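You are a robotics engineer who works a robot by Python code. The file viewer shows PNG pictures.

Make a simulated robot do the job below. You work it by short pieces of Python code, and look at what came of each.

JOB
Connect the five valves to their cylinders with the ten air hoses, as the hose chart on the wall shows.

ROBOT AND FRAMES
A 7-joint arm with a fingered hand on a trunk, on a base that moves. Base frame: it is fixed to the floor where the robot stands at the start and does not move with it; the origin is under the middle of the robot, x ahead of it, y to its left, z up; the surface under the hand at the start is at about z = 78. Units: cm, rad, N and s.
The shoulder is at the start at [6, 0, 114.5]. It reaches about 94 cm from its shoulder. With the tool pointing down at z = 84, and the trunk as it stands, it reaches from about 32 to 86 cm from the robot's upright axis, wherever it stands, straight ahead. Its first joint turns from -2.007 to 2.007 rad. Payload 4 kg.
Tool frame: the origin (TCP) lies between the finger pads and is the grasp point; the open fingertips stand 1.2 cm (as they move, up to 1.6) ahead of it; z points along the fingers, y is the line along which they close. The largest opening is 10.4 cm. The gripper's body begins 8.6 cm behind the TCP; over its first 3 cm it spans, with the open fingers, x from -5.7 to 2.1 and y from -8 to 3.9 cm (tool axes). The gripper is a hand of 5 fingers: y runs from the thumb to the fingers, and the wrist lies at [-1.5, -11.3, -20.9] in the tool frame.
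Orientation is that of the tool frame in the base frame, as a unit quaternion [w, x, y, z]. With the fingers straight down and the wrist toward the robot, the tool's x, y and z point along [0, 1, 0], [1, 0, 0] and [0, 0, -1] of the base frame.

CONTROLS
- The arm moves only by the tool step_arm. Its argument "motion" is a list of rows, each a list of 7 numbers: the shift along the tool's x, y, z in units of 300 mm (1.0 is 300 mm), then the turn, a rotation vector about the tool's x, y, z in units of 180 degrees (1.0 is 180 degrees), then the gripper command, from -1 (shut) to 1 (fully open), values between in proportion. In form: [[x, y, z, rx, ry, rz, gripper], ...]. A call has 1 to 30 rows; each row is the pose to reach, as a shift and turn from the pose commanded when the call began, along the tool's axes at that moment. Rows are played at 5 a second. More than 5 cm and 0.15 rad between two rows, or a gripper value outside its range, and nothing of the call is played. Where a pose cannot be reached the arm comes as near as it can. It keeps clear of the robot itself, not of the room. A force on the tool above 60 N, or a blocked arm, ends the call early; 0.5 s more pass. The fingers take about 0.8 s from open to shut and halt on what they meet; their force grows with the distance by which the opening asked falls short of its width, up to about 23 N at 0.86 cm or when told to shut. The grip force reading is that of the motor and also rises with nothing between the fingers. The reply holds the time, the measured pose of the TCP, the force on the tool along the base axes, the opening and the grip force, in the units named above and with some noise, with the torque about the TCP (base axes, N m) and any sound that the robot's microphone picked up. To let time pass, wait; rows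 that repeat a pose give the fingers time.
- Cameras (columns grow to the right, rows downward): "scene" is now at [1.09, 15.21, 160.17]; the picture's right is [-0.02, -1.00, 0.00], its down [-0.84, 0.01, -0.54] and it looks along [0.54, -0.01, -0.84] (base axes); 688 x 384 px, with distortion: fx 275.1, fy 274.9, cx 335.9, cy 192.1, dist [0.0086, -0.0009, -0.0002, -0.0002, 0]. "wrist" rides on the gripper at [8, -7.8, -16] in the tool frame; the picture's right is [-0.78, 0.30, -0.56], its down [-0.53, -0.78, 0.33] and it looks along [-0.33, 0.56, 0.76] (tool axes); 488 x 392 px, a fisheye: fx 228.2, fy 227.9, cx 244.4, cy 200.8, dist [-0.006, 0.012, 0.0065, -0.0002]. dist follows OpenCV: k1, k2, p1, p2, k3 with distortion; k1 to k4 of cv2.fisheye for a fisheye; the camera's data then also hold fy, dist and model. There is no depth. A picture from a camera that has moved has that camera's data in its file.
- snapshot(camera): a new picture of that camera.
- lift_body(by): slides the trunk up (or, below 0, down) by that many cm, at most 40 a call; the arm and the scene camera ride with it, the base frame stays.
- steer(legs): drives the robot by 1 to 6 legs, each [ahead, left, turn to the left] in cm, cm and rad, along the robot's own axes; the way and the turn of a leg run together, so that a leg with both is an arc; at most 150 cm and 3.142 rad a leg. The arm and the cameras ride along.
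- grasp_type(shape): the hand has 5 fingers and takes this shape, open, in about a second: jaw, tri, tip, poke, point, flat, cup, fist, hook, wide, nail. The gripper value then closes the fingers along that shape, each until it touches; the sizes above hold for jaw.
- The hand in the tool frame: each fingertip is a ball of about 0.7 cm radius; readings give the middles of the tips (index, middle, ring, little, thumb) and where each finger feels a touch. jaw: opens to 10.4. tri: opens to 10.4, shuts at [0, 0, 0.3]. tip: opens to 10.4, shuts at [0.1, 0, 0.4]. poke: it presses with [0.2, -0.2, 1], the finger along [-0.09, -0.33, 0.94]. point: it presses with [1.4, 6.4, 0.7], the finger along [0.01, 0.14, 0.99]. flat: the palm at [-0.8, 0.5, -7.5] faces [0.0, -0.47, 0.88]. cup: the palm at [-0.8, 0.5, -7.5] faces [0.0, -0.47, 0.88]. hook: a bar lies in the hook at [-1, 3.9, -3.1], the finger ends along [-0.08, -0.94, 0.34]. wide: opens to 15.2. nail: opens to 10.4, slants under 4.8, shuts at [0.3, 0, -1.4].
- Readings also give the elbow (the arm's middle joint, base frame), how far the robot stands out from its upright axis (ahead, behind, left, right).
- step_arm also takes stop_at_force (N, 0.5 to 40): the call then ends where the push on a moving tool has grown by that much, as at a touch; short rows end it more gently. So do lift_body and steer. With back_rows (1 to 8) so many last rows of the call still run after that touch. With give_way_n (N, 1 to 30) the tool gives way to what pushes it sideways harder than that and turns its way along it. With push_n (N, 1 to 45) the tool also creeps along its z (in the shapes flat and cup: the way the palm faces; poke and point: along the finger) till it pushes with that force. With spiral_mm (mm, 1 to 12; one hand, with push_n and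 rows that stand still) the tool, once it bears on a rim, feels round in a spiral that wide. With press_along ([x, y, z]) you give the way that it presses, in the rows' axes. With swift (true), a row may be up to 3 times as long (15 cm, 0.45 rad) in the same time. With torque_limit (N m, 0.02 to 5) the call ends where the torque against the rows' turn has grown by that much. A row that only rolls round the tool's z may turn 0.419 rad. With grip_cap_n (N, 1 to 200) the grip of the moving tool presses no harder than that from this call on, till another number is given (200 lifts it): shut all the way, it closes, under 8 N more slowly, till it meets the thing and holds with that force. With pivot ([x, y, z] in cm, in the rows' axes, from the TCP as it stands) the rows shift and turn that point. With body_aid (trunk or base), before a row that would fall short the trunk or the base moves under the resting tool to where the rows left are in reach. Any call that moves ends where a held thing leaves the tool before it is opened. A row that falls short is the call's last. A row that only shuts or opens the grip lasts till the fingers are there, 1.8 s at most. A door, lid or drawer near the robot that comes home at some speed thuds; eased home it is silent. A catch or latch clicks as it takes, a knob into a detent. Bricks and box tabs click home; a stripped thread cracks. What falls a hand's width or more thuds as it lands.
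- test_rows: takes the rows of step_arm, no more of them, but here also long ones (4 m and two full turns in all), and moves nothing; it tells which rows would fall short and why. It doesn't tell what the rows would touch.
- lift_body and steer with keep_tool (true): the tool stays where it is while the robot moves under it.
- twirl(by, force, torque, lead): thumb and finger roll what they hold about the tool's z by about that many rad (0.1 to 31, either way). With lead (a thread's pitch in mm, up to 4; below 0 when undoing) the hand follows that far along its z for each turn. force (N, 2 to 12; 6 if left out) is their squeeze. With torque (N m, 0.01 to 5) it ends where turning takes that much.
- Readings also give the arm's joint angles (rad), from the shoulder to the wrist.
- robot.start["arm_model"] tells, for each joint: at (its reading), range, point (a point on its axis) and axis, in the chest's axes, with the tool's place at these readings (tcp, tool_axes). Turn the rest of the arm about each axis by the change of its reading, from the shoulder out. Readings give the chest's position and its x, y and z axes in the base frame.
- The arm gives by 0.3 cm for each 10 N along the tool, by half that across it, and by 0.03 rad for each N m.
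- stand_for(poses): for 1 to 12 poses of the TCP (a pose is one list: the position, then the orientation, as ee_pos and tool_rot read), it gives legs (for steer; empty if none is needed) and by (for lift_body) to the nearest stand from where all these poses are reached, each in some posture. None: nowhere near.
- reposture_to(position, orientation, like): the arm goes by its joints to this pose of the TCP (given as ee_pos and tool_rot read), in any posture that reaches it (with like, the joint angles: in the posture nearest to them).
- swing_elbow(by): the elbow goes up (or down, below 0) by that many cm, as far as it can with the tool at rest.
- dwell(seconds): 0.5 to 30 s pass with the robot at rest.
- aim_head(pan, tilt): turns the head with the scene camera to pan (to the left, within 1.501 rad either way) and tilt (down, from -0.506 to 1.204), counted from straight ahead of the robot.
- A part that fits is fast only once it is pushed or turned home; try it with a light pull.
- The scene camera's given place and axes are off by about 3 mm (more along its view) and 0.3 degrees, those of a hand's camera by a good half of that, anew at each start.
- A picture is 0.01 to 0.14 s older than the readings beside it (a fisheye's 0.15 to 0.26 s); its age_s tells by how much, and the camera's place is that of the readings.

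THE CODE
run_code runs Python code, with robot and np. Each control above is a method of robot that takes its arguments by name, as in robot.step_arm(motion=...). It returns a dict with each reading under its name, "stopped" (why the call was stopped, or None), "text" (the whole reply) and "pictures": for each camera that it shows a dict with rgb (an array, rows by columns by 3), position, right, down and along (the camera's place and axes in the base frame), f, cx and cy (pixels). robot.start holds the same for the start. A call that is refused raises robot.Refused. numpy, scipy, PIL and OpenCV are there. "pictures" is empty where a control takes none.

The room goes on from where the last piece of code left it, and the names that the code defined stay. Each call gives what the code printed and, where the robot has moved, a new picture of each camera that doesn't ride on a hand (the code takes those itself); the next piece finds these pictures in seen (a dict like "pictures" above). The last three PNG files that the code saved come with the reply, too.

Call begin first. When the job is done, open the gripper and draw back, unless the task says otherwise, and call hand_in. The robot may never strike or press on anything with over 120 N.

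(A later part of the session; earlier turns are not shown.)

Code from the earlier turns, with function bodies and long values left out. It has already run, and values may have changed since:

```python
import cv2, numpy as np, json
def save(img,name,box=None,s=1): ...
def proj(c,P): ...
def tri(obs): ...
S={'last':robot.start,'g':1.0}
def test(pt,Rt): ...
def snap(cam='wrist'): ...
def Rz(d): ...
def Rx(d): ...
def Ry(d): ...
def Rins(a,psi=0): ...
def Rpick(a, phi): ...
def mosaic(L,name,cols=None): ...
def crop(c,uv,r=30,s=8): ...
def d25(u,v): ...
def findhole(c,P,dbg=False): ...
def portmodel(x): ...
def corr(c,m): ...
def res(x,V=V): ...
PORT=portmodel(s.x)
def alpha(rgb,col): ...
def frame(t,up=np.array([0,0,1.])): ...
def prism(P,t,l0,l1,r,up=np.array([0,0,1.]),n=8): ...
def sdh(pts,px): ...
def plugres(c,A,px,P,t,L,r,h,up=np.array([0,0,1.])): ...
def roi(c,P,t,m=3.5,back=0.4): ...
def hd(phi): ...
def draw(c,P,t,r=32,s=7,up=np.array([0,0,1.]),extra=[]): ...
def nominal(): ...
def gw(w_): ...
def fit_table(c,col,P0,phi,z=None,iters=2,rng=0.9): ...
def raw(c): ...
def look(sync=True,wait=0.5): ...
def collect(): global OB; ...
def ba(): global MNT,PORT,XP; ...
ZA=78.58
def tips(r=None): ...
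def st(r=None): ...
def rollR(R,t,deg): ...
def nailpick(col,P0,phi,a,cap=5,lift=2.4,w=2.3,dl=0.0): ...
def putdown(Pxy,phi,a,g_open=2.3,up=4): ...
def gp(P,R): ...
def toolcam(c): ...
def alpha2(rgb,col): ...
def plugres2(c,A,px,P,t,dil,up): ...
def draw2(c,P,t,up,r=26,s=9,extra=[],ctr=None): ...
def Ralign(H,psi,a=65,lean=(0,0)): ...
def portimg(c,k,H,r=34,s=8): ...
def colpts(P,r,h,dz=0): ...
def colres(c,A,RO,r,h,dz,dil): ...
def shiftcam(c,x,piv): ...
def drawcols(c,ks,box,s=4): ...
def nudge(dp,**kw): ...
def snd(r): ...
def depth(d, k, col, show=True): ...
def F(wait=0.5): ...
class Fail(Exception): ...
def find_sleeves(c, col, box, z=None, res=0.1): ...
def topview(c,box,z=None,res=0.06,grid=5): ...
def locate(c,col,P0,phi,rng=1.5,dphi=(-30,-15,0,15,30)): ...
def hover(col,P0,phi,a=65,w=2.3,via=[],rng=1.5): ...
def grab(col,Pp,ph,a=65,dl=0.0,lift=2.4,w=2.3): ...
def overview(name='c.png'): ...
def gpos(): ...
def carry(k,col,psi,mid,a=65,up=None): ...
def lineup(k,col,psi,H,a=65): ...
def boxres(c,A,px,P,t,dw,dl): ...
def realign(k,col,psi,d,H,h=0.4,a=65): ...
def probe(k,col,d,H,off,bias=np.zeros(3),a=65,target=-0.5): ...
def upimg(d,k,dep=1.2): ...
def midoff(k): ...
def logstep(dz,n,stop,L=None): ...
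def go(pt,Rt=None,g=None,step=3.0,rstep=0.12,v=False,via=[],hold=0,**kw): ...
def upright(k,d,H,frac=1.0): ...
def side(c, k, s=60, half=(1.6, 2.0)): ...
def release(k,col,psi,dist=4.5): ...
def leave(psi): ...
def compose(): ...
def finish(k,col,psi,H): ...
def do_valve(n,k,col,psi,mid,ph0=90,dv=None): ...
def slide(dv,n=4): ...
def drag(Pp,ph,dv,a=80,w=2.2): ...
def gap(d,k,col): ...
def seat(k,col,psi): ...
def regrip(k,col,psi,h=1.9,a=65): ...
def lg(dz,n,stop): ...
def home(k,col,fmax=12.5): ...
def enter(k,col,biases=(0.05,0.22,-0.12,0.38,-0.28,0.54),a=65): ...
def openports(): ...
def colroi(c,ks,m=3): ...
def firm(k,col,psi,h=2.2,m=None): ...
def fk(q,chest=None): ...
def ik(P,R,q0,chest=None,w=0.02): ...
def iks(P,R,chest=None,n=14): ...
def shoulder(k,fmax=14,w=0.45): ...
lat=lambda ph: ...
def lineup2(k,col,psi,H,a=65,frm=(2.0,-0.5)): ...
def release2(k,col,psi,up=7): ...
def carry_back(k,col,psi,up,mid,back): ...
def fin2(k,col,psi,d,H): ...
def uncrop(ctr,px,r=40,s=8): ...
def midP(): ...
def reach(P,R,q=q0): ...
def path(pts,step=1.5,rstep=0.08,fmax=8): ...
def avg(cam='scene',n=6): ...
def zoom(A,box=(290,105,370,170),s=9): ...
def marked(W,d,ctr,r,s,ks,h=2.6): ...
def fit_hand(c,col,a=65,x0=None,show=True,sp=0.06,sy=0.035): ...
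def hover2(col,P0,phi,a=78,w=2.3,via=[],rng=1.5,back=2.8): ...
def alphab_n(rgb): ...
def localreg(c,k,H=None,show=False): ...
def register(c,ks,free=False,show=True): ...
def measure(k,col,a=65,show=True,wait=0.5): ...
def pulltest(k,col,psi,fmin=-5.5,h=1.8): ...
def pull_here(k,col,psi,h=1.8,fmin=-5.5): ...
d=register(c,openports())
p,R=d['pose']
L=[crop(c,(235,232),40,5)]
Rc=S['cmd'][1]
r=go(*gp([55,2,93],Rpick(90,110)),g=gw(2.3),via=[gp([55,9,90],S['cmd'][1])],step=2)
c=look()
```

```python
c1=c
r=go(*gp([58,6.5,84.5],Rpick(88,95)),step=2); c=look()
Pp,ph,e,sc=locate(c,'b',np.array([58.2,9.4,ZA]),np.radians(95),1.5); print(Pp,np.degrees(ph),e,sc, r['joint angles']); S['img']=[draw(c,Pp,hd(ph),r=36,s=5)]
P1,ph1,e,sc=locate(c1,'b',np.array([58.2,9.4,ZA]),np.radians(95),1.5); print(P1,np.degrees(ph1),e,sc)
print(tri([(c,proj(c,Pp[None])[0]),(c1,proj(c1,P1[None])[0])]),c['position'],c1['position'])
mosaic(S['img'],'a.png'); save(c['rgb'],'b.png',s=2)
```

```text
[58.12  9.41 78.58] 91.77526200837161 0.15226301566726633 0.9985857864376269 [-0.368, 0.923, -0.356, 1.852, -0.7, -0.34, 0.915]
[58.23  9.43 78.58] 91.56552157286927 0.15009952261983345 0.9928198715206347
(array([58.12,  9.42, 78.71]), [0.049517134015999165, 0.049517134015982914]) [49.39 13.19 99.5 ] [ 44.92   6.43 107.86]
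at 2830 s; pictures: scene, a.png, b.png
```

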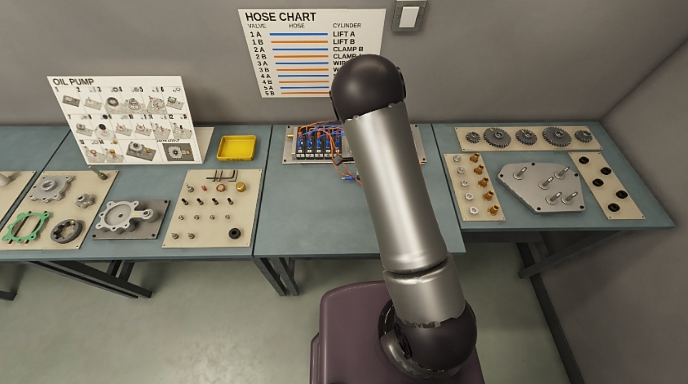

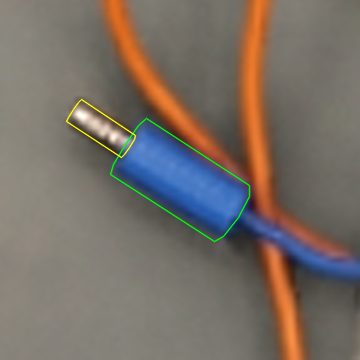

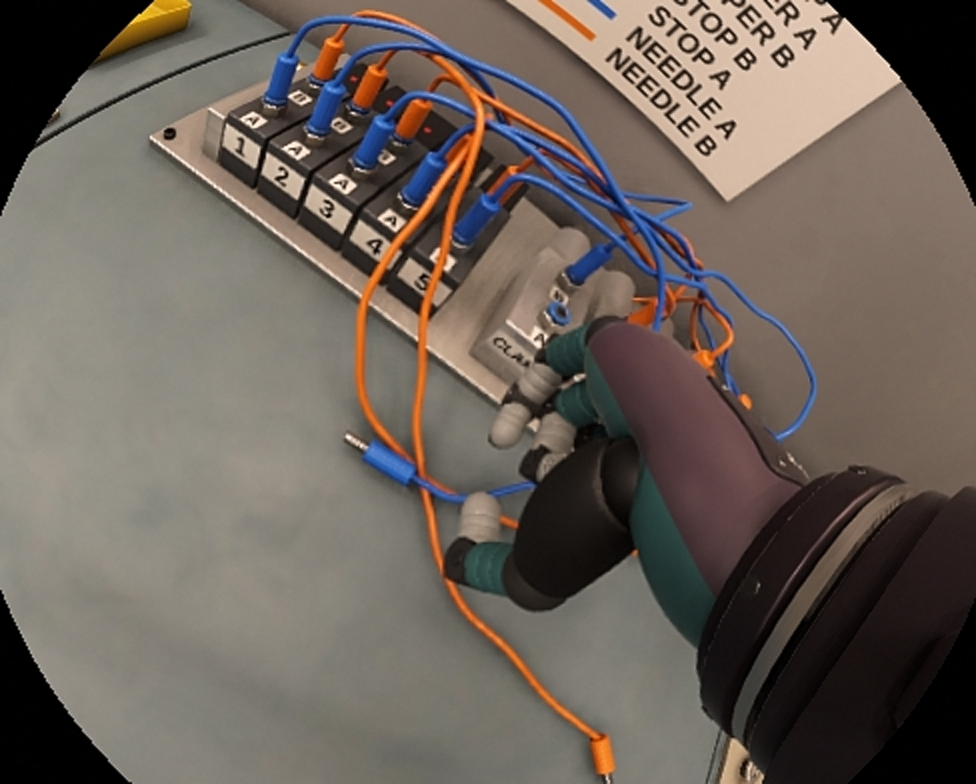

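```python
Rp=Rpick(85,92); ix=hd(np.radians(2))
C=np.array([59.2,11.0,78.6])-1.5*ix
go(*gp(C+[0,0,1.6],Rp),g=gw(1.6),via=[gp(C+[0,0,4],Rp)],step=1.5)
go(*gp(C+[0,0,0.2],Rp),step=0.15,stop_at_force=2.0); c=look(sync=False); print(gpos(),st()); L=[crop(c,(235,232),45,5)]
for dv in ([-0.9,-0.1,0],[-0.9,-0.2,0],[-0.9,-0.3,0],[-0.9,-0.4,0]):
    nudge(dv,step=0.3,stop_at_force=5)
    if gpos()[2]>78.95: nudge([0,0,78.85-gpos()[2]],step=0.15,stop_at_force=1.5)
c=look(sync=False); print(gpos(),st()); L.append(crop(c,(235,232),45,5))
nudge([0.4,0.3,0]); nudge([0,0,4.5],step=1)
go(*gp([57,6,84.5],Rpick(88,110)),g=gw(2.3),step=2); c=look(); L.append(topview(c,(50,66,2,18),z=78.6,res=0.0355)); mosaic(L,'a.png')
```

```text
[57.68 10.94 79.1 ] z idx 79.14 th 79.28 tips [ 0.33  1.44 -1.4 ] [ 0.15 -1.63 -1.54] touch None w 1.54 gf 0.0 F [-0.25, 0.15, 1.17]
[53.98  9.85 78.92] z idx 78.96 th 79.10 tips [ 0.29  1.55 -1.4 ] [ 0.15 -1.63 -1.54] touch None w 1.63 gf 0.1 F [1.58, 0.45, 2.01]
at 2849 s; pictures: scene, a.png
```

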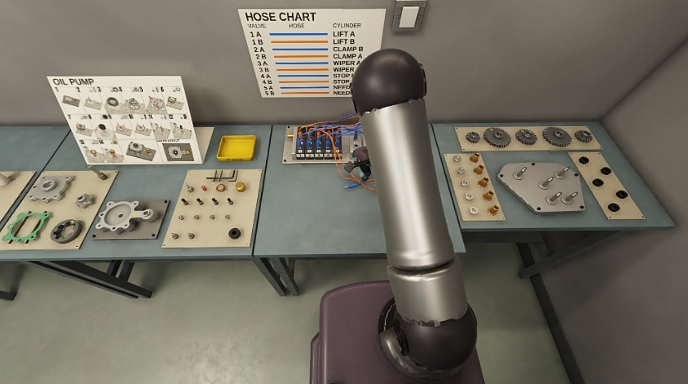

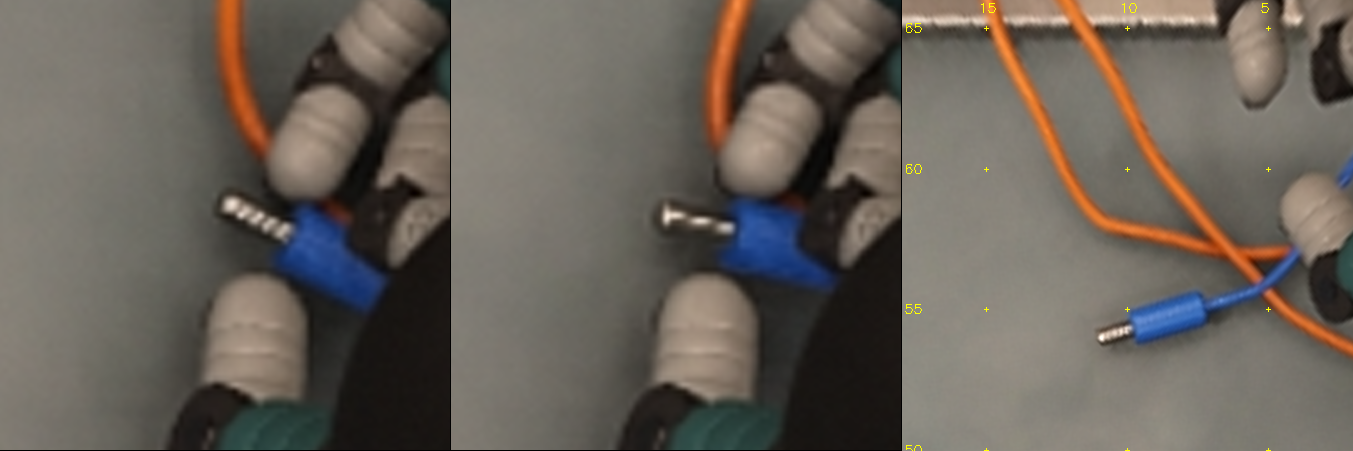

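```python
Pp,ph,e,sc=locate(c,'b',np.array([54.7,8.6,ZA]),np.radians(108),1.0); print(Pp,np.degrees(ph),e,sc); S['img']=[draw(c,Pp,hd(ph),r=36,s=5)]
try: H=grab('b',Pp,ph,a=88,lift=1.4,w=2.0)
except Fail as ex:
    print(ex)
    if str(ex)!='empty' or not S['last'].get('touch'): raise
putdown((51.5,11.5),np.radians(125),88)
go(*gp([54,8.5,84],Rpick(85,125)),g=gw(2.3),step=2); c=look(); save(topview(c,(44,66,0,20),z=78.6,res=0.0355),'c.png')
```

```text
[54.72  8.61 78.58] 106.36095727010415 0.08642733473283681 1.0
G at [54.75  8.63 78.77] None
z idx 79.90 th 79.97 tips [ 0.48  0.92 -1.42] [ 0.19 -1.15 -1.49] touch [[0.37, 0.39, -1.25], None, None, None, [0.35, -0.72, -1.43]] w 0.6 gf 9.9 F [-0.05, 0.18, 0.22]
hand: along -0.17 out 0.20 y -0.06 pitch 5.6 yaw -4.1 dil 1.01 2.61 e 0.167 tip [ 2.68 -0.36 -0.93]
at 2867 s; pictures: scene, a.png, c.png
```

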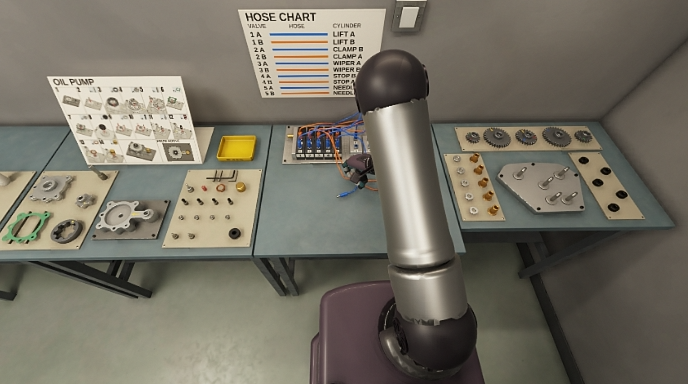

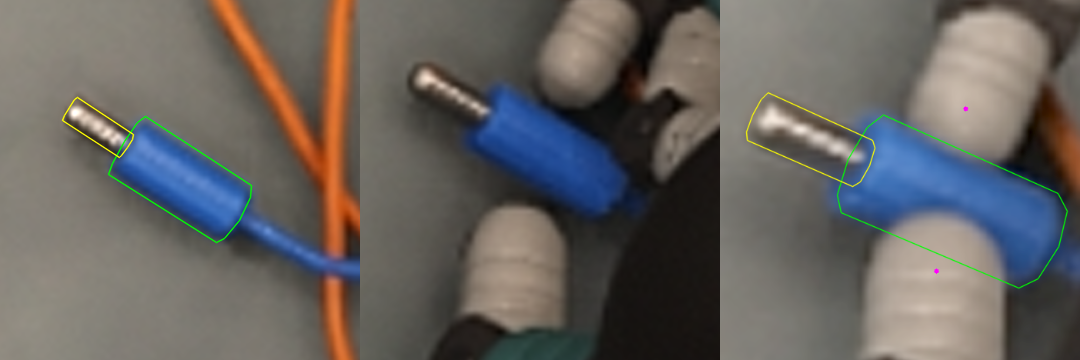

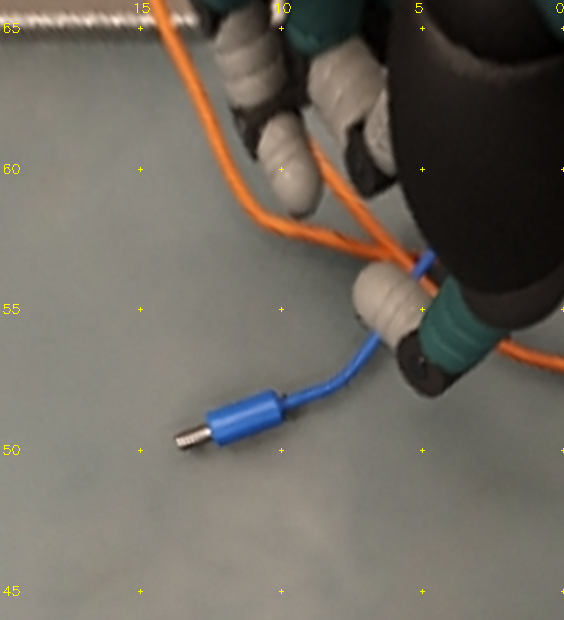

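```python
Pp,ph=hover2('b',(51.2,11.3),np.radians(111))
H=grab('b',Pp,ph); print(S['last']['joint angles'])
R0_=S['cmd'][1]
path([((53,9,88),R0_),((60,5,97),Rins(20,-25)),((69,1,101),Rins(65,-20)),((68,1.5,94),Rins(65,-23))])
c=look(); H=fit_hand(c,'b'); save(c['rgb'],'b.png',s=2); save(H['img'],'c.png'); print(c['r']['joint angles'])
```

```text
plug [51.19 11.44 78.58] 110.3 e 0.11 sc 1.0 [-0.244, 0.939, -0.304, 1.95, -1.009, -0.656, 0.929]
G at [51.23 11.48 78.85] [None, None, None, None, [-0.27, -2.22, -0.66]]
z idx 81.18 th 81.20 tips [ 0.36  0.78 -1.34] [ 0.21 -1.31 -1.44] touch [[0.3, 0.23, -1.31], None, None, None, [0.2, -0.75, -1.35]] w 0.4 gf 10.4 F [-0.11, 0.2, -0.13]
hand: along -0.23 out 0.19 y -0.01 pitch 2.3 yaw -1.8 dil 0.41 1.99 e 0.112 tip [ 2.26 -0.35 -0.14]
[-0.14, 1.042, -0.211, 1.89, -1.101, -0.791, 1.066]
[53  9 88] w 0.4 F [1.0, 0.7, 0.1] [[0.29, 0.21, -1.2], None, None, None, [0.16, -0.82, -1.24]] []
[60  5 97] w 0.4 F [0.3, -0.1, -0.1] [[0.3, 0.28, -1.19], None, None, None, [0.21, -0.75, -1.25]] []
[ 69   1 101] w 0.37 F [0.7, -0.1, 0.0] [[0.34, 0.4, -1.2], None, None, None, [0.26, -0.82, -1.17]] []
[68.   1.5 94. ] w 0.38 F [0.4, -0.7, 0.6] [[0.35, 0.35, -1.21], None, None, None, [0.39, -0.76, -1.23]] []
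hand: along -0.21 out 0.19 y -0.01 pitch 3.3 yaw -2.5 dil -1.32 1.02 e 0.148 tip [ 2.26 -0.35 -0.05]
[-0.29, 0.962, -0.436, 1.824, -0.436, -0.969, -0.775]
at 2889 s; pictures: scene, a.png, b.png, c.png
```

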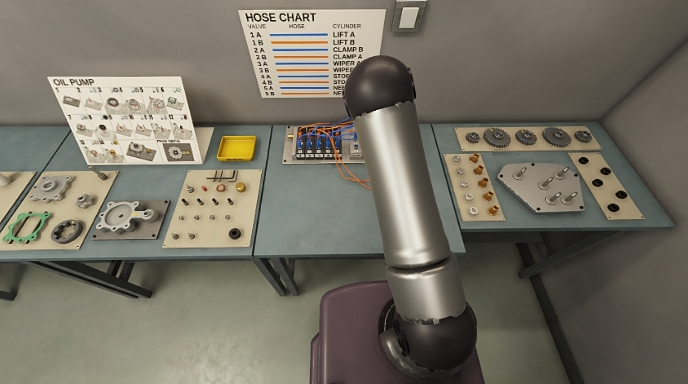

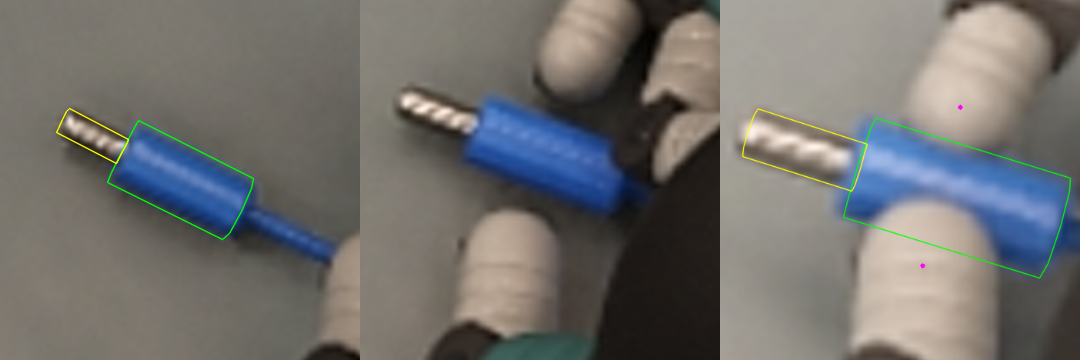

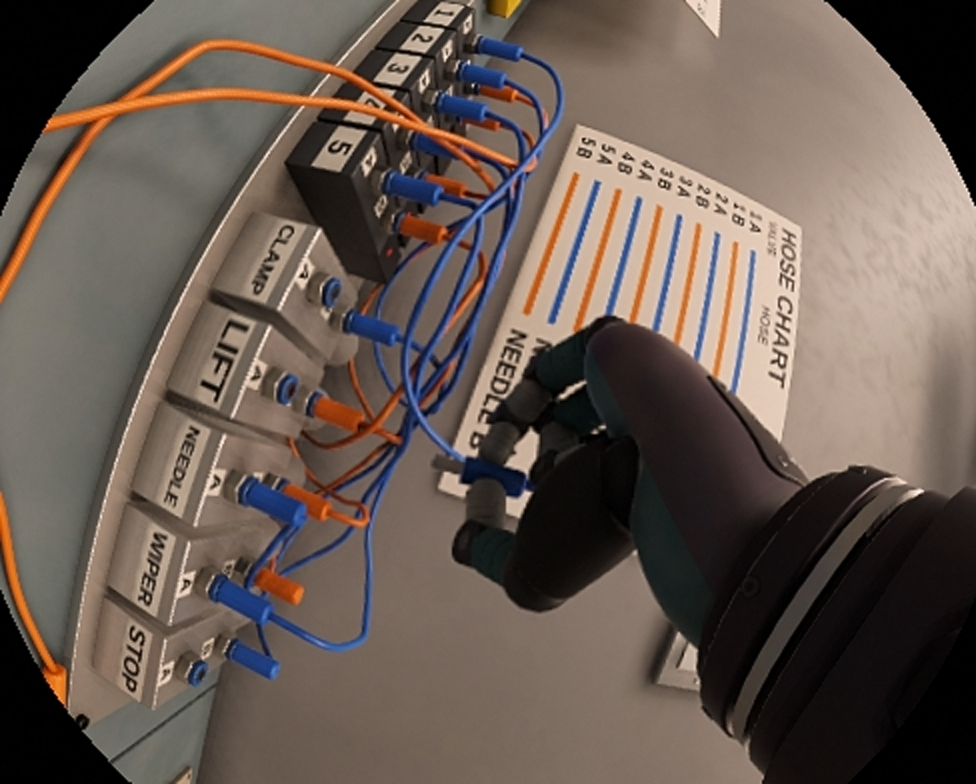

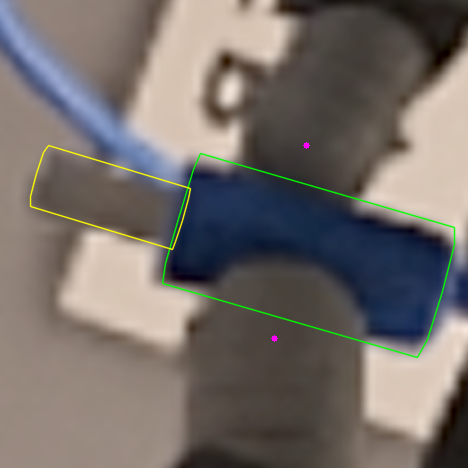

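```python
S['x0']=H['x'].copy()
d,H,off=lineup2('LIFTA','b',-24,H,frm=(-0.5,0.3)); print(st())
d,H,off=enter('LIFTA','b',biases=(0.1,0.26,-0.06,0.42,-0.22)); print(st()); seat('LIFTA','b',-24); d=release2('LIFTA','b',-24); S['x0']=None; overview('c.png');
```

```text
hand*: along -0.31 out 0.21 y -0.09 pitch 2.0 yaw 0.1 dil -0.48 1.05 e 0.117 n 354 tip [ 2.26 -0.35 -0.17]
reg [-0.   -0.08  0.04] [-0.8  3.1  0.4] [-0.42  0.69  0.34 -0.  ] 10 e 0.186
tip-port [-0.02 -0.02  0.45] axis [-0.01  0.05 -1.  ] F [-0.37, 0.03, -0.29]
z idx 86.89 th 86.95 tips [ 0.38  0.77 -1.27] [ 0.34 -1.28 -1.51] touch [[0.23, 0.28, -1.19], None, None, None, [0.17, -0.79, -1.23]] w 0.38 gf 4.6 F [-0.37, 0.03, -0.29]
bias 0.1 > 0.12/-0.1 0.03/-0.1 > 0.04/0.0 > -0.03/0.0 -0.02/0.1 -0.11/1.0 -0.22/2.9 -0.29/4.0 -0.51/3.1 off [-0.04 -0.02 -0.51] F [1.45 0.37 3.13] along -0.31 y -0.11 pitch 3.9 yaw -3.3 e 0.12 w 0.38
z idx 85.77 th 86.05 tips [ 0.44  0.81 -1.23] [ 0.21 -1.18 -1.58] touch [[0.44, 0.46, -1.18], None, None, None, [0.17, -0.74, -1.18]] w 0.38 gf 10.3 F [1.45, 0.37, 3.13]
open: gap 0.59 mid [-0.07  0.35  1.91]
push 3.8 6.8 8.2 10.3 9.1 8.7* 12.2* 15.4* 18.4* [-0.22 -0.12 18.45] mid [-0.09  0.11  1.42] gap 0.02 ['heard: snap']
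pull 15.5 10.7 6.8 2.3 2.3/0.02 0.0/0.02 -0.0/0.02 -1.7/0.02 -2.9/0.02 -3.3/0.08 -3.5/0.20 -3.0/0.20 mid [-0.15 -0.03  1.9 ] []
home 0.3 4.5 5.8 8.7 9.1 9.0 10.6 13.8 15.7 gap 0.02 mid [-0.15  0.13  1.45]
final gap 0.02
at 2965 s; pictures: scene, b.png, a.png, c.png
```

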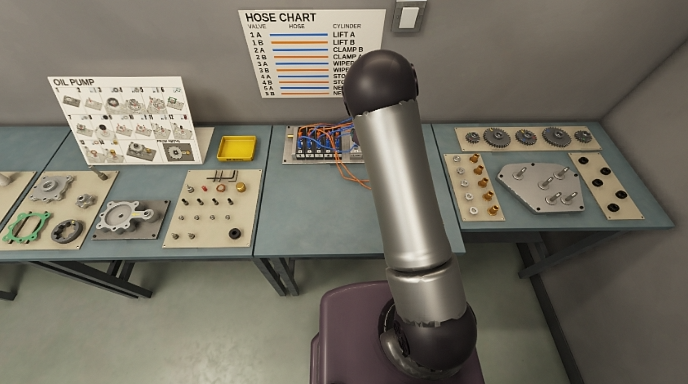

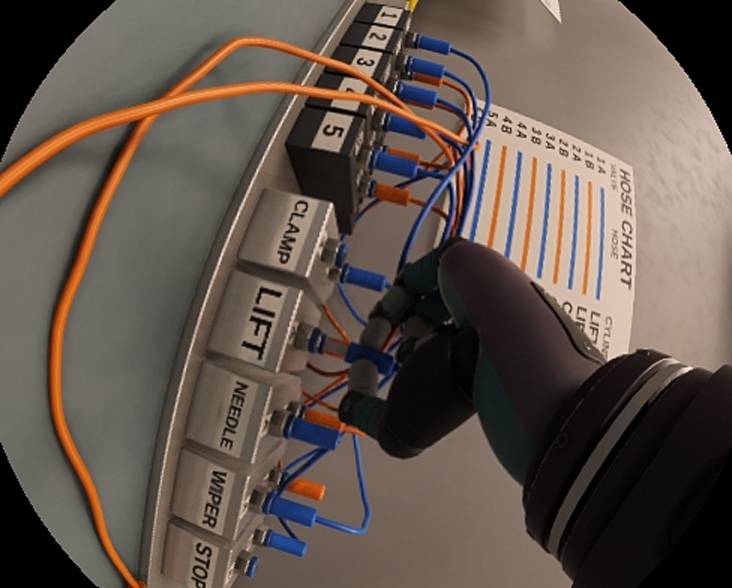

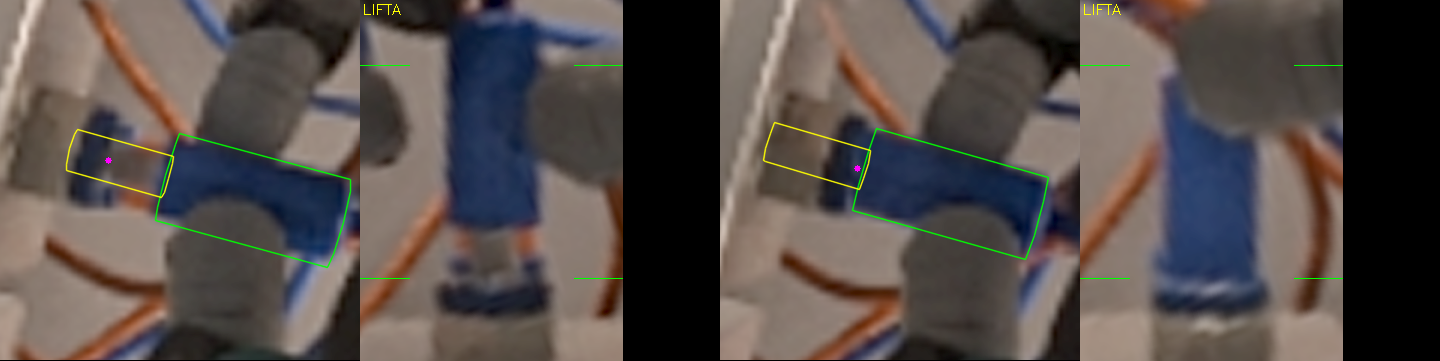

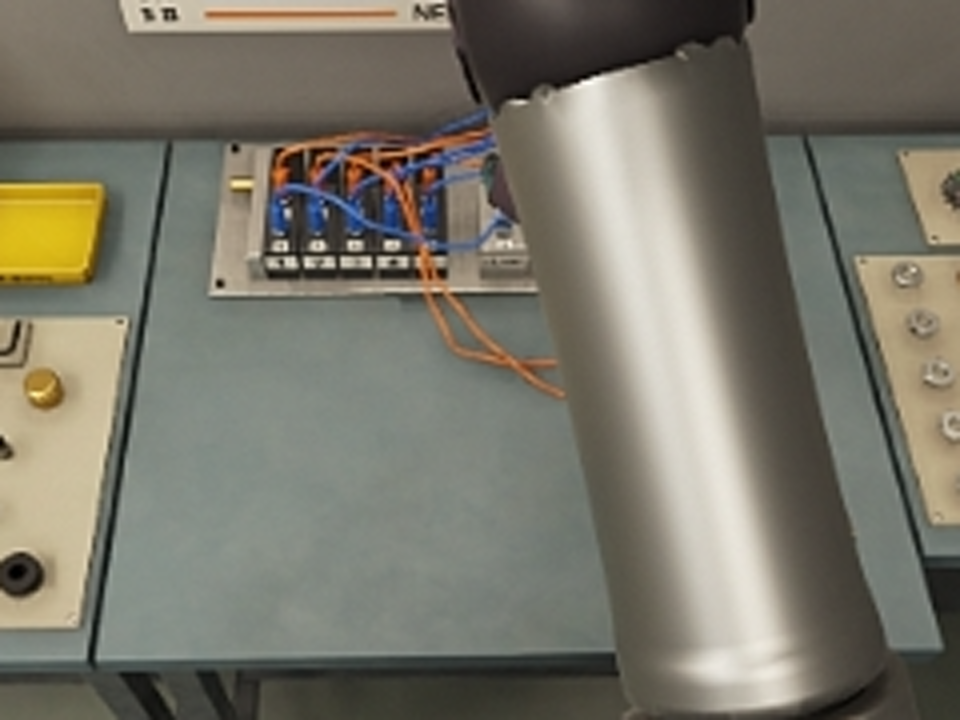

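```python
Rc=S['cmd'][1]
r=go(*gp([55,3,97],Rc),step=1.5,stop_at_force=6); print(r['stopped'])
r=go(*gp([56,-14,95],Rpick(90,100)),via=[gp([54,-6,98],Rins(25,-30))],step=2.5,rstep=0.1); print(r['stopped'],r['joint angles'])
c=look(); save(c['rgb'],'b.png',s=2); overview('c.png'); save(topview(c,(38,70,-24,16),z=78.6,res=0.045),'a.png')
```

```text
None
None [0.03, 0.707, -0.513, 1.833, -1.592, -0.62, 1.302]
at 2974 s; pictures: scene, b.png, c.png, a.png
```

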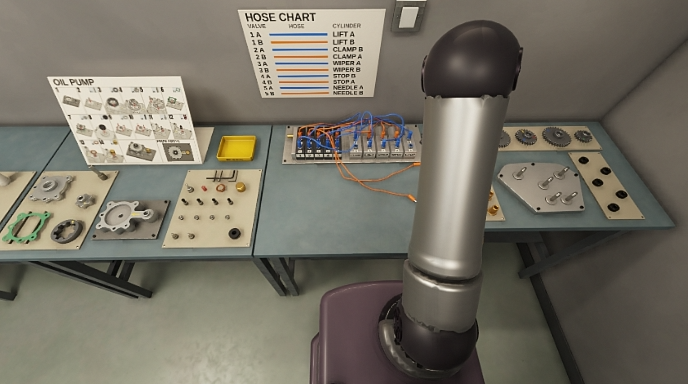

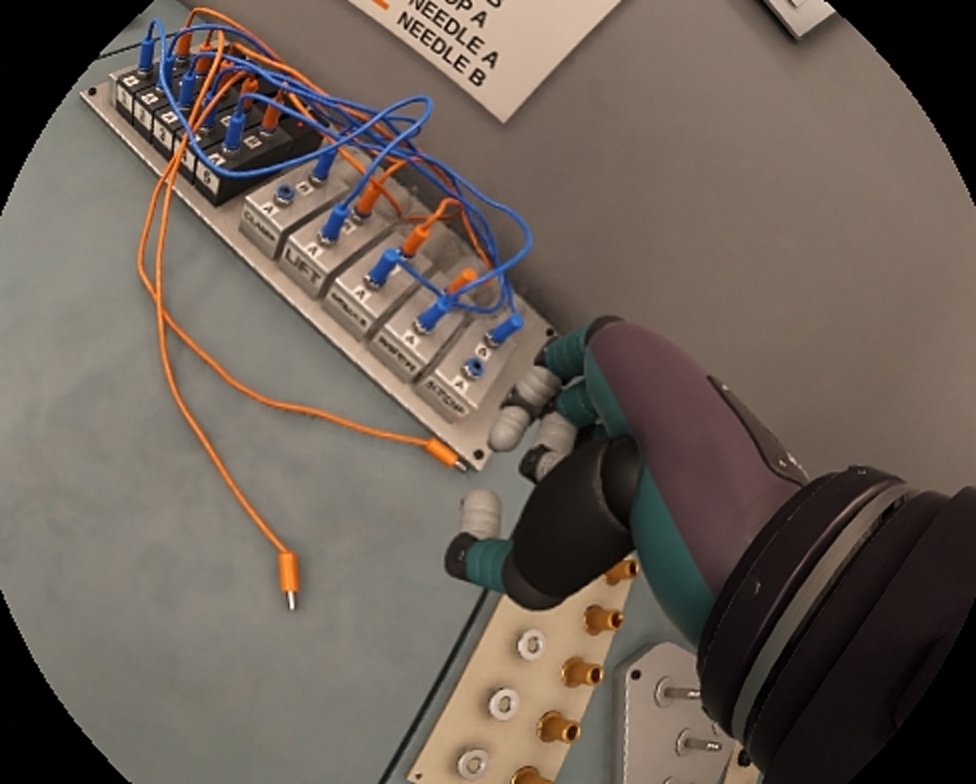

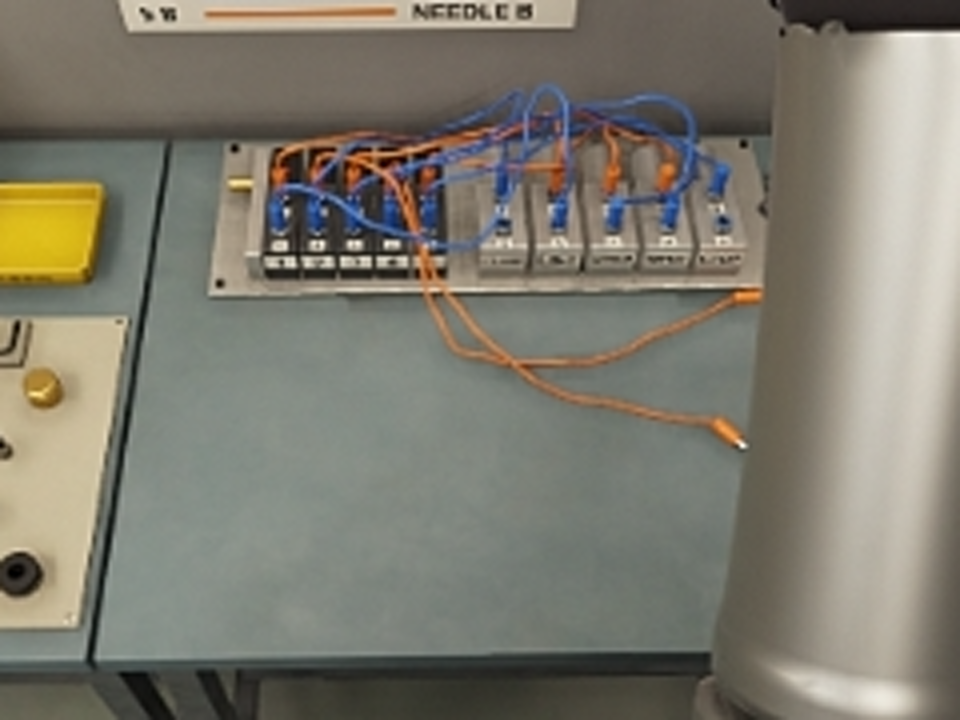

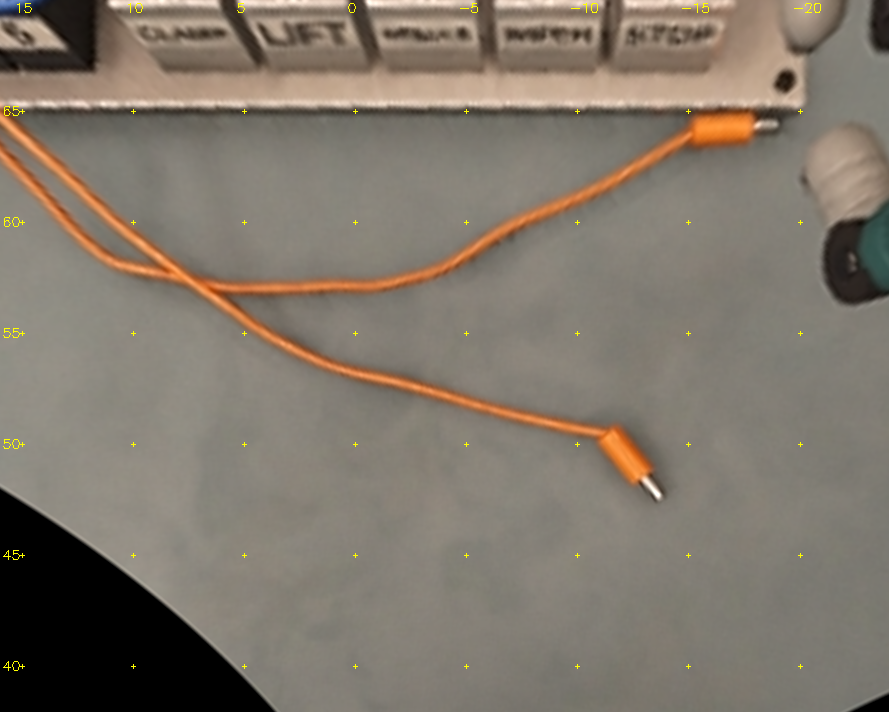

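```python
Pp,ph=hover2('o',(49.5,-12.2),np.radians(-146),via=[gp([52,-12,92],Rpick(88,170))])
H=grab('o',Pp,ph); print(S['last']['joint angles'])
R0_=S['cmd'][1]
path([((51,-11,88),R0_),((56,-7,101),Rpick(90,190)),((65,-5,109),Rins(60,0))])
c=look(); H=fit_hand(c,'o'); W=avg('wrist',3); uv=proj(c,np.array([[69,14,87.]]))[0]
save(marked(W,c,uv,60,8,[f'{i}{x}' for i in range(1,6) for x in 'AB'],h=1.3),'b.png'); overview('c.png');
```

```text
plug [ 49.58 -12.02  78.58] -136.0 e 0.215 sc 0.97 [0.072, 1.283, -0.426, 1.068, -2.508, -1.56, 0.456]
G at [ 49.65 -12.    78.86] [None, None, None, None, [-0.2, -2.22, -0.63]]
z idx 81.08 th 81.16 tips [ 0.37  0.86 -1.39] [ 0.3  -1.35 -1.5 ] touch [[0.25, 0.35, -1.27], None, None, None, [0.16, -0.67, -1.28]] w 0.62 gf 4.3 F [-0.23, 0.02, 0.18]
hand: along -0.09 out 0.20 y -0.01 pitch 2.1 yaw -1.6 dil 0.04 1.56 e 0.112 tip [ 2.43 -0.32 -0.14]
[-0.056, 1.422, -0.604, 0.981, -2.56, -1.67, 0.435]
[ 51 -11  88] w 0.62 F [0.4, 0.3, -0.1] [[0.3, 0.43, -1.29], None, None, None, [0.21, -0.67, -1.22]] []
[ 56  -7 101] w 0.61 F [-0.2, 0.2, -0.8] [[0.34, 0.41, -1.28], None, None, None, [0.26, -0.69, -1.24]] []
[ 65  -5 109] w 0.61 F [1.1, -0.7, 0.0] [[0.27, 0.39, -1.28], None, None, None, [0.17, -0.73, -1.3]] []
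hand: along -0.04 out 0.21 y -0.05 pitch 0.4 yaw -0.3 dil -0.63 1.28 e 0.157 tip [ 2.5  -0.27 -0.19]
at 2998 s; pictures: scene, a.png, b.png, c.png
```

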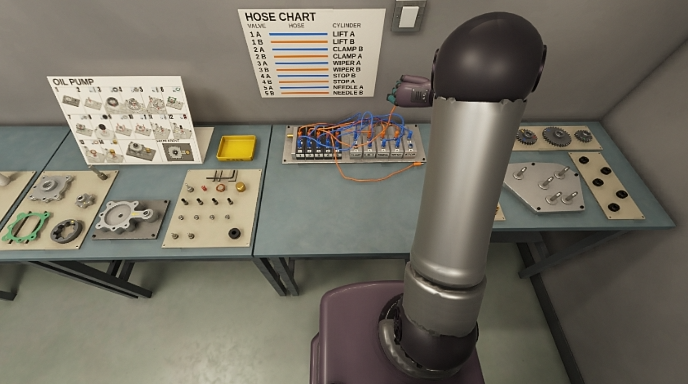

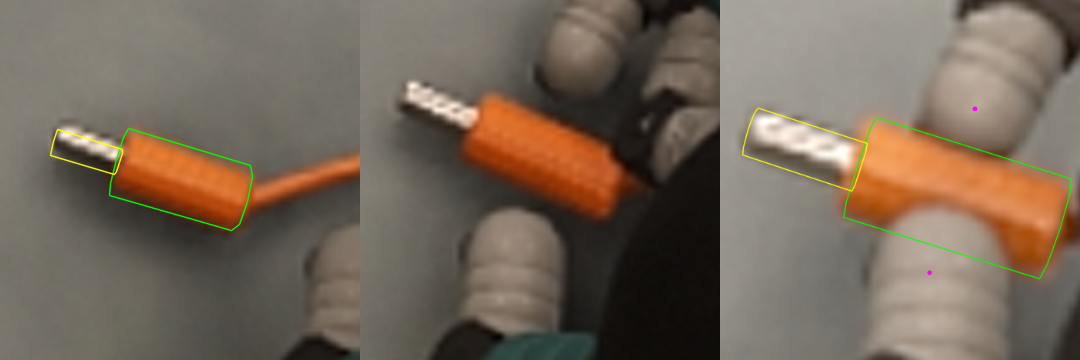

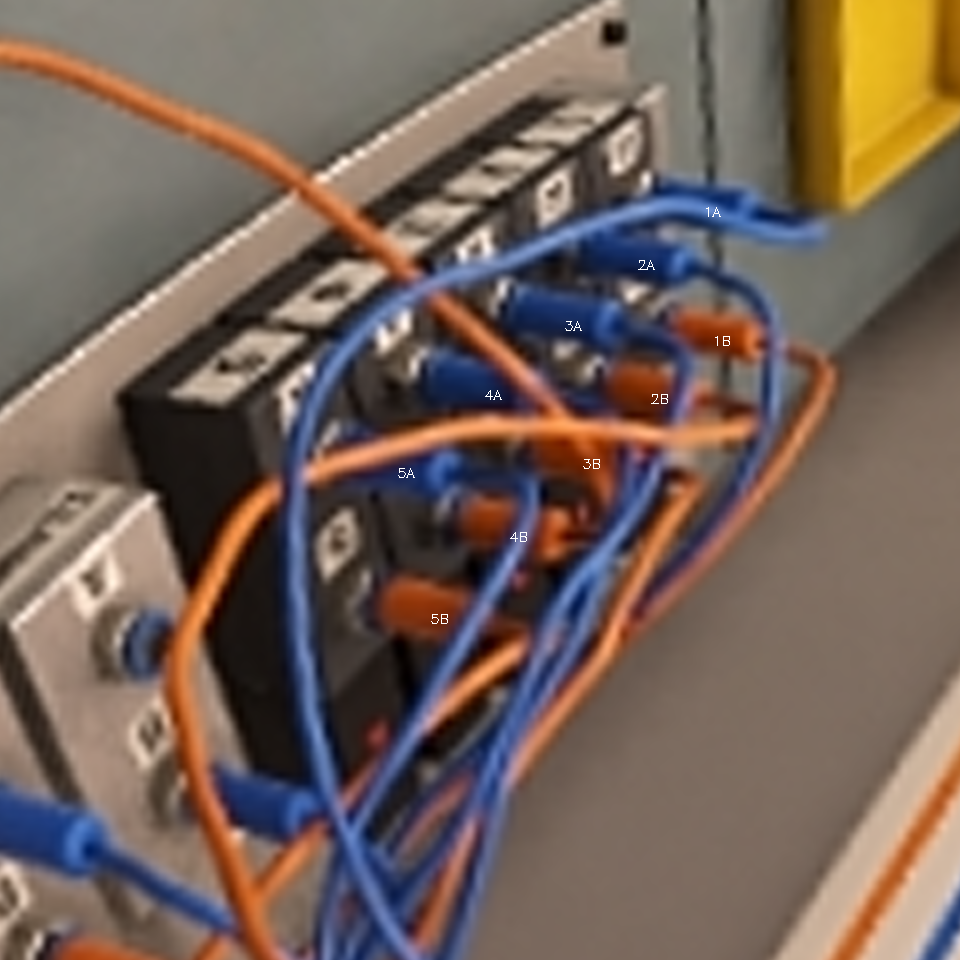

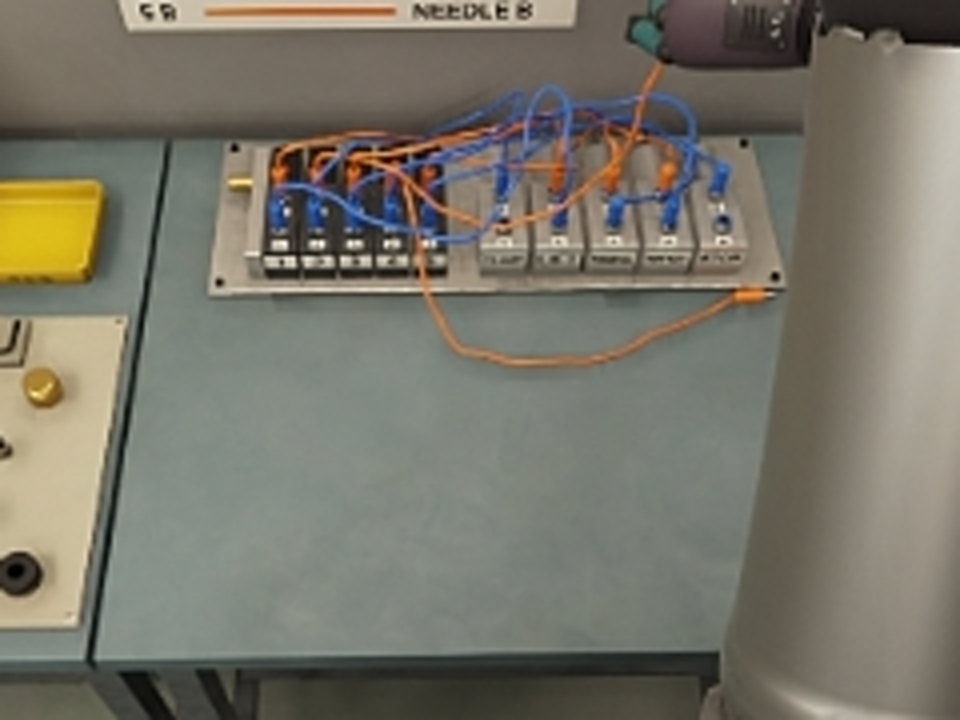

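```python
path([((69,-11,113),Rins(65,0)),((75,-11,110),Rins(65,0))]); A=snap('scene')['rgb'][50:200,270:490]
path([((77,-8,101),Rins(65,0))]); B=snap('scene')['rgb'][50:200,270:490]
mosaic([cv2.resize(x,None,fx=3,fy=3,interpolation=cv2.INTER_CUBIC) for x in(A,B)],'c.png')
c=look(); H=fit_hand(c,'o'); save(c['rgb'],'b.png',s=2)
```

```text
[ 69 -11 113] w 0.61 F [-0.2, -0.2, -0.5] [[0.36, 0.43, -1.32], None, None, None, [0.21, -0.81, -1.29]] []
[ 75 -11 110] w 0.61 F [-0.2, 0.4, 0.6] [[0.31, 0.32, -1.31], None, None, None, [0.14, -0.71, -1.27]] []
[ 77  -8 101] w 0.61 F [-0.2, 0.0, -0.3] [[0.29, 0.4, -1.32], None, None, None, [0.08, -0.69, -1.29]] []
hand: along -0.05 out 0.21 y -0.06 pitch 0.3 yaw -0.2 dil -0.37 1.38 e 0.164 tip [ 2.49 -0.28 -0.2 ]
at 3004 s; pictures: scene, c.png, b.png
```

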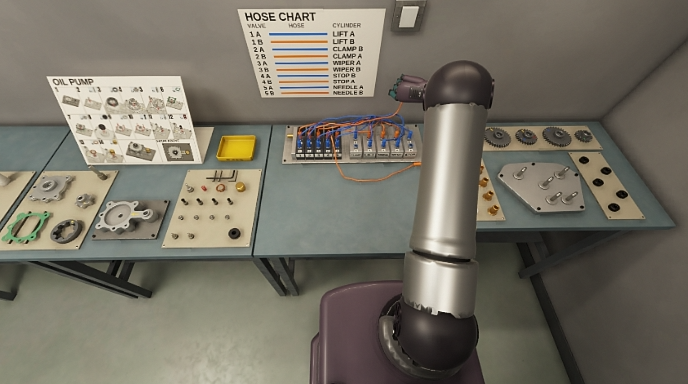

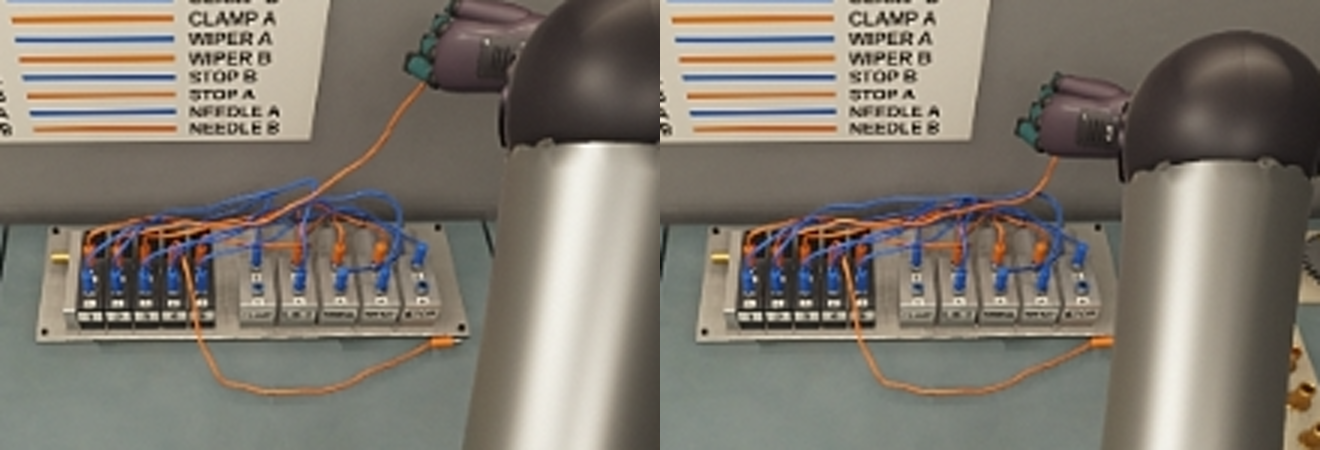

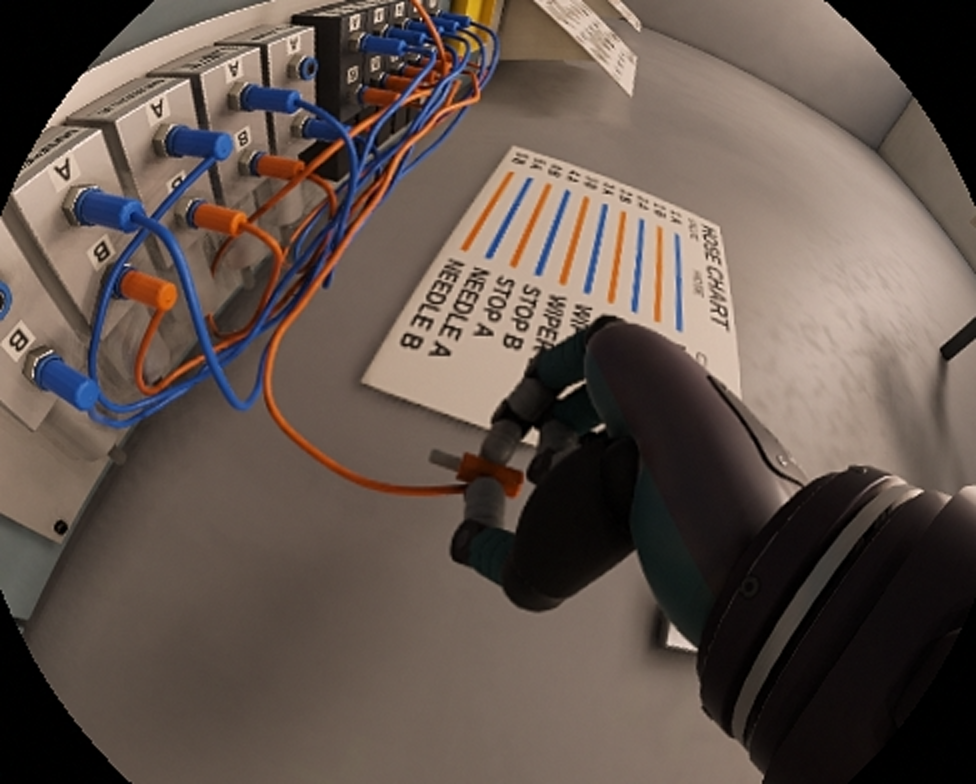

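```python
path([((75,1,99),Rins(65,-10)),((68.5,6.5,95),Rins(65,-22))])
c=look(); H=fit_hand(c,'o'); S['x0']=H['x'].copy()
if H['e']>0.19: S['x0']=np.array([-0.06,0.21,-0.04,0.015,-0.01,-0.3,1.35])
d,H,off=lineup2('CLAMPA','o',-24,H,frm=(-0.5,0.3)); print(st())
```

```text
[75  1 99] w 0.61 F [1.4, -0.3, -0.5] [[0.29, 0.38, -1.31], None, None, None, [0.18, -0.66, -1.28]] []
[68.5  6.5 95. ] w 0.61 F [0.4, 0.2, 0.4] [[0.31, 0.45, -1.3], None, None, None, [0.24, -0.7, -1.36]] []
hand: along -0.04 out 0.22 y -0.10 pitch -1.0 yaw 0.8 dil 0.07 1.06 e 0.191 tip [ 2.51 -0.28 -0.24]
hand*: along -0.11 out 0.22 y -0.15 pitch 1.1 yaw -0.9 dil -0.14 1.18 e 0.144 n 430 tip [ 2.47 -0.39 -0.16]
reg [ 0.03 -0.08 -0.05] [-0.6  1.3  0. ] [-0.99  0.69  0.34  0.  ] 13 e 0.172
tip-port [-0.06 -0.16  0.42] axis [-0.01  0.   -1.  ] F [0.04, -1.18, 1.97]
z idx 87.06 th 87.23 tips [ 0.45  0.81 -1.34] [ 0.3  -1.22 -1.52] touch [[0.45, 0.38, -0.98], None, None, None, [0.4, -0.71, -1.17]] w 0.41 gf 10.4 F [0.04, -1.18, 1.97]
at 3014 s; pictures: scene, a.png, b.png
```

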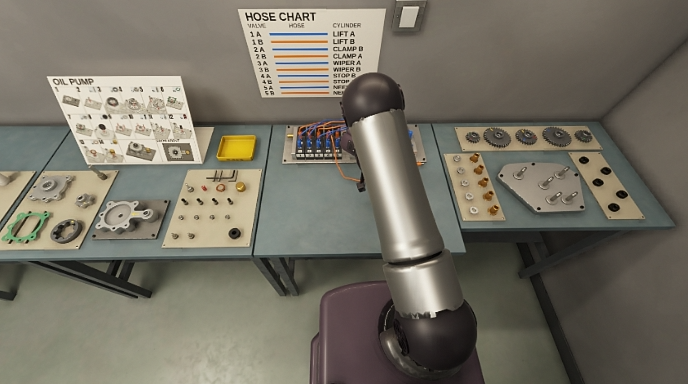

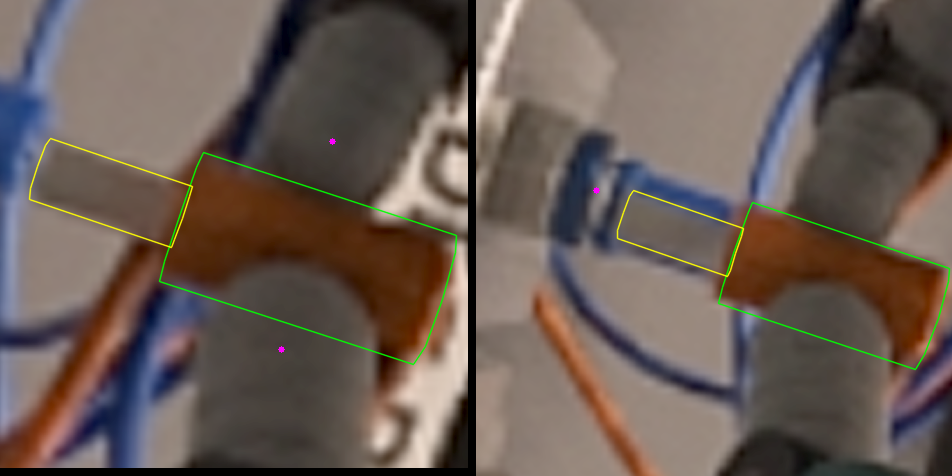

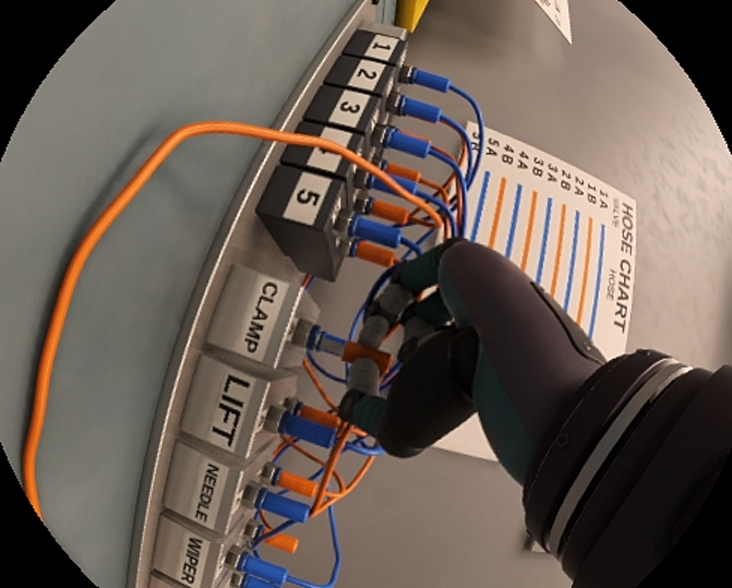

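```python
d,H,off=measure('CLAMPA','o'); print(st(),d['r']['moment'])
W=avg('wrist',5); im=crop(np.clip(W,0,255).astype(np.uint8),(240,265),85,6); save((255*(im/255.)**0.7).astype(np.uint8),'a.png'); overview('c.png');
```

```text
hand*: along -0.11 out 0.22 y -0.15 pitch 1.1 yaw -0.8 dil -0.13 1.18 e 0.146 n 427 tip [ 2.48 -0.39 -0.16]
reg [ 0.03 -0.08 -0.04] [-0.4  1.3 -0.6] [-1.03  0.69  0.34  0.  ] 12 e 0.159
tip-port [-0.06 -0.13  0.42] axis [-0.01  0.01 -1.  ] F [-0.72, -1.28, 1.7]
z idx 87.06 th 87.23 tips [ 0.45  0.81 -1.34] [ 0.3  -1.22 -1.52] touch [[0.42, 0.25, -1.02], None, None, None, [0.46, -0.72, -1.11]] w 0.41 gf 9.9 F [-0.72, -1.28, 1.7] [0.15, 0.02, 0.06]
at 3015 s; pictures: scene, a.png, c.png
```

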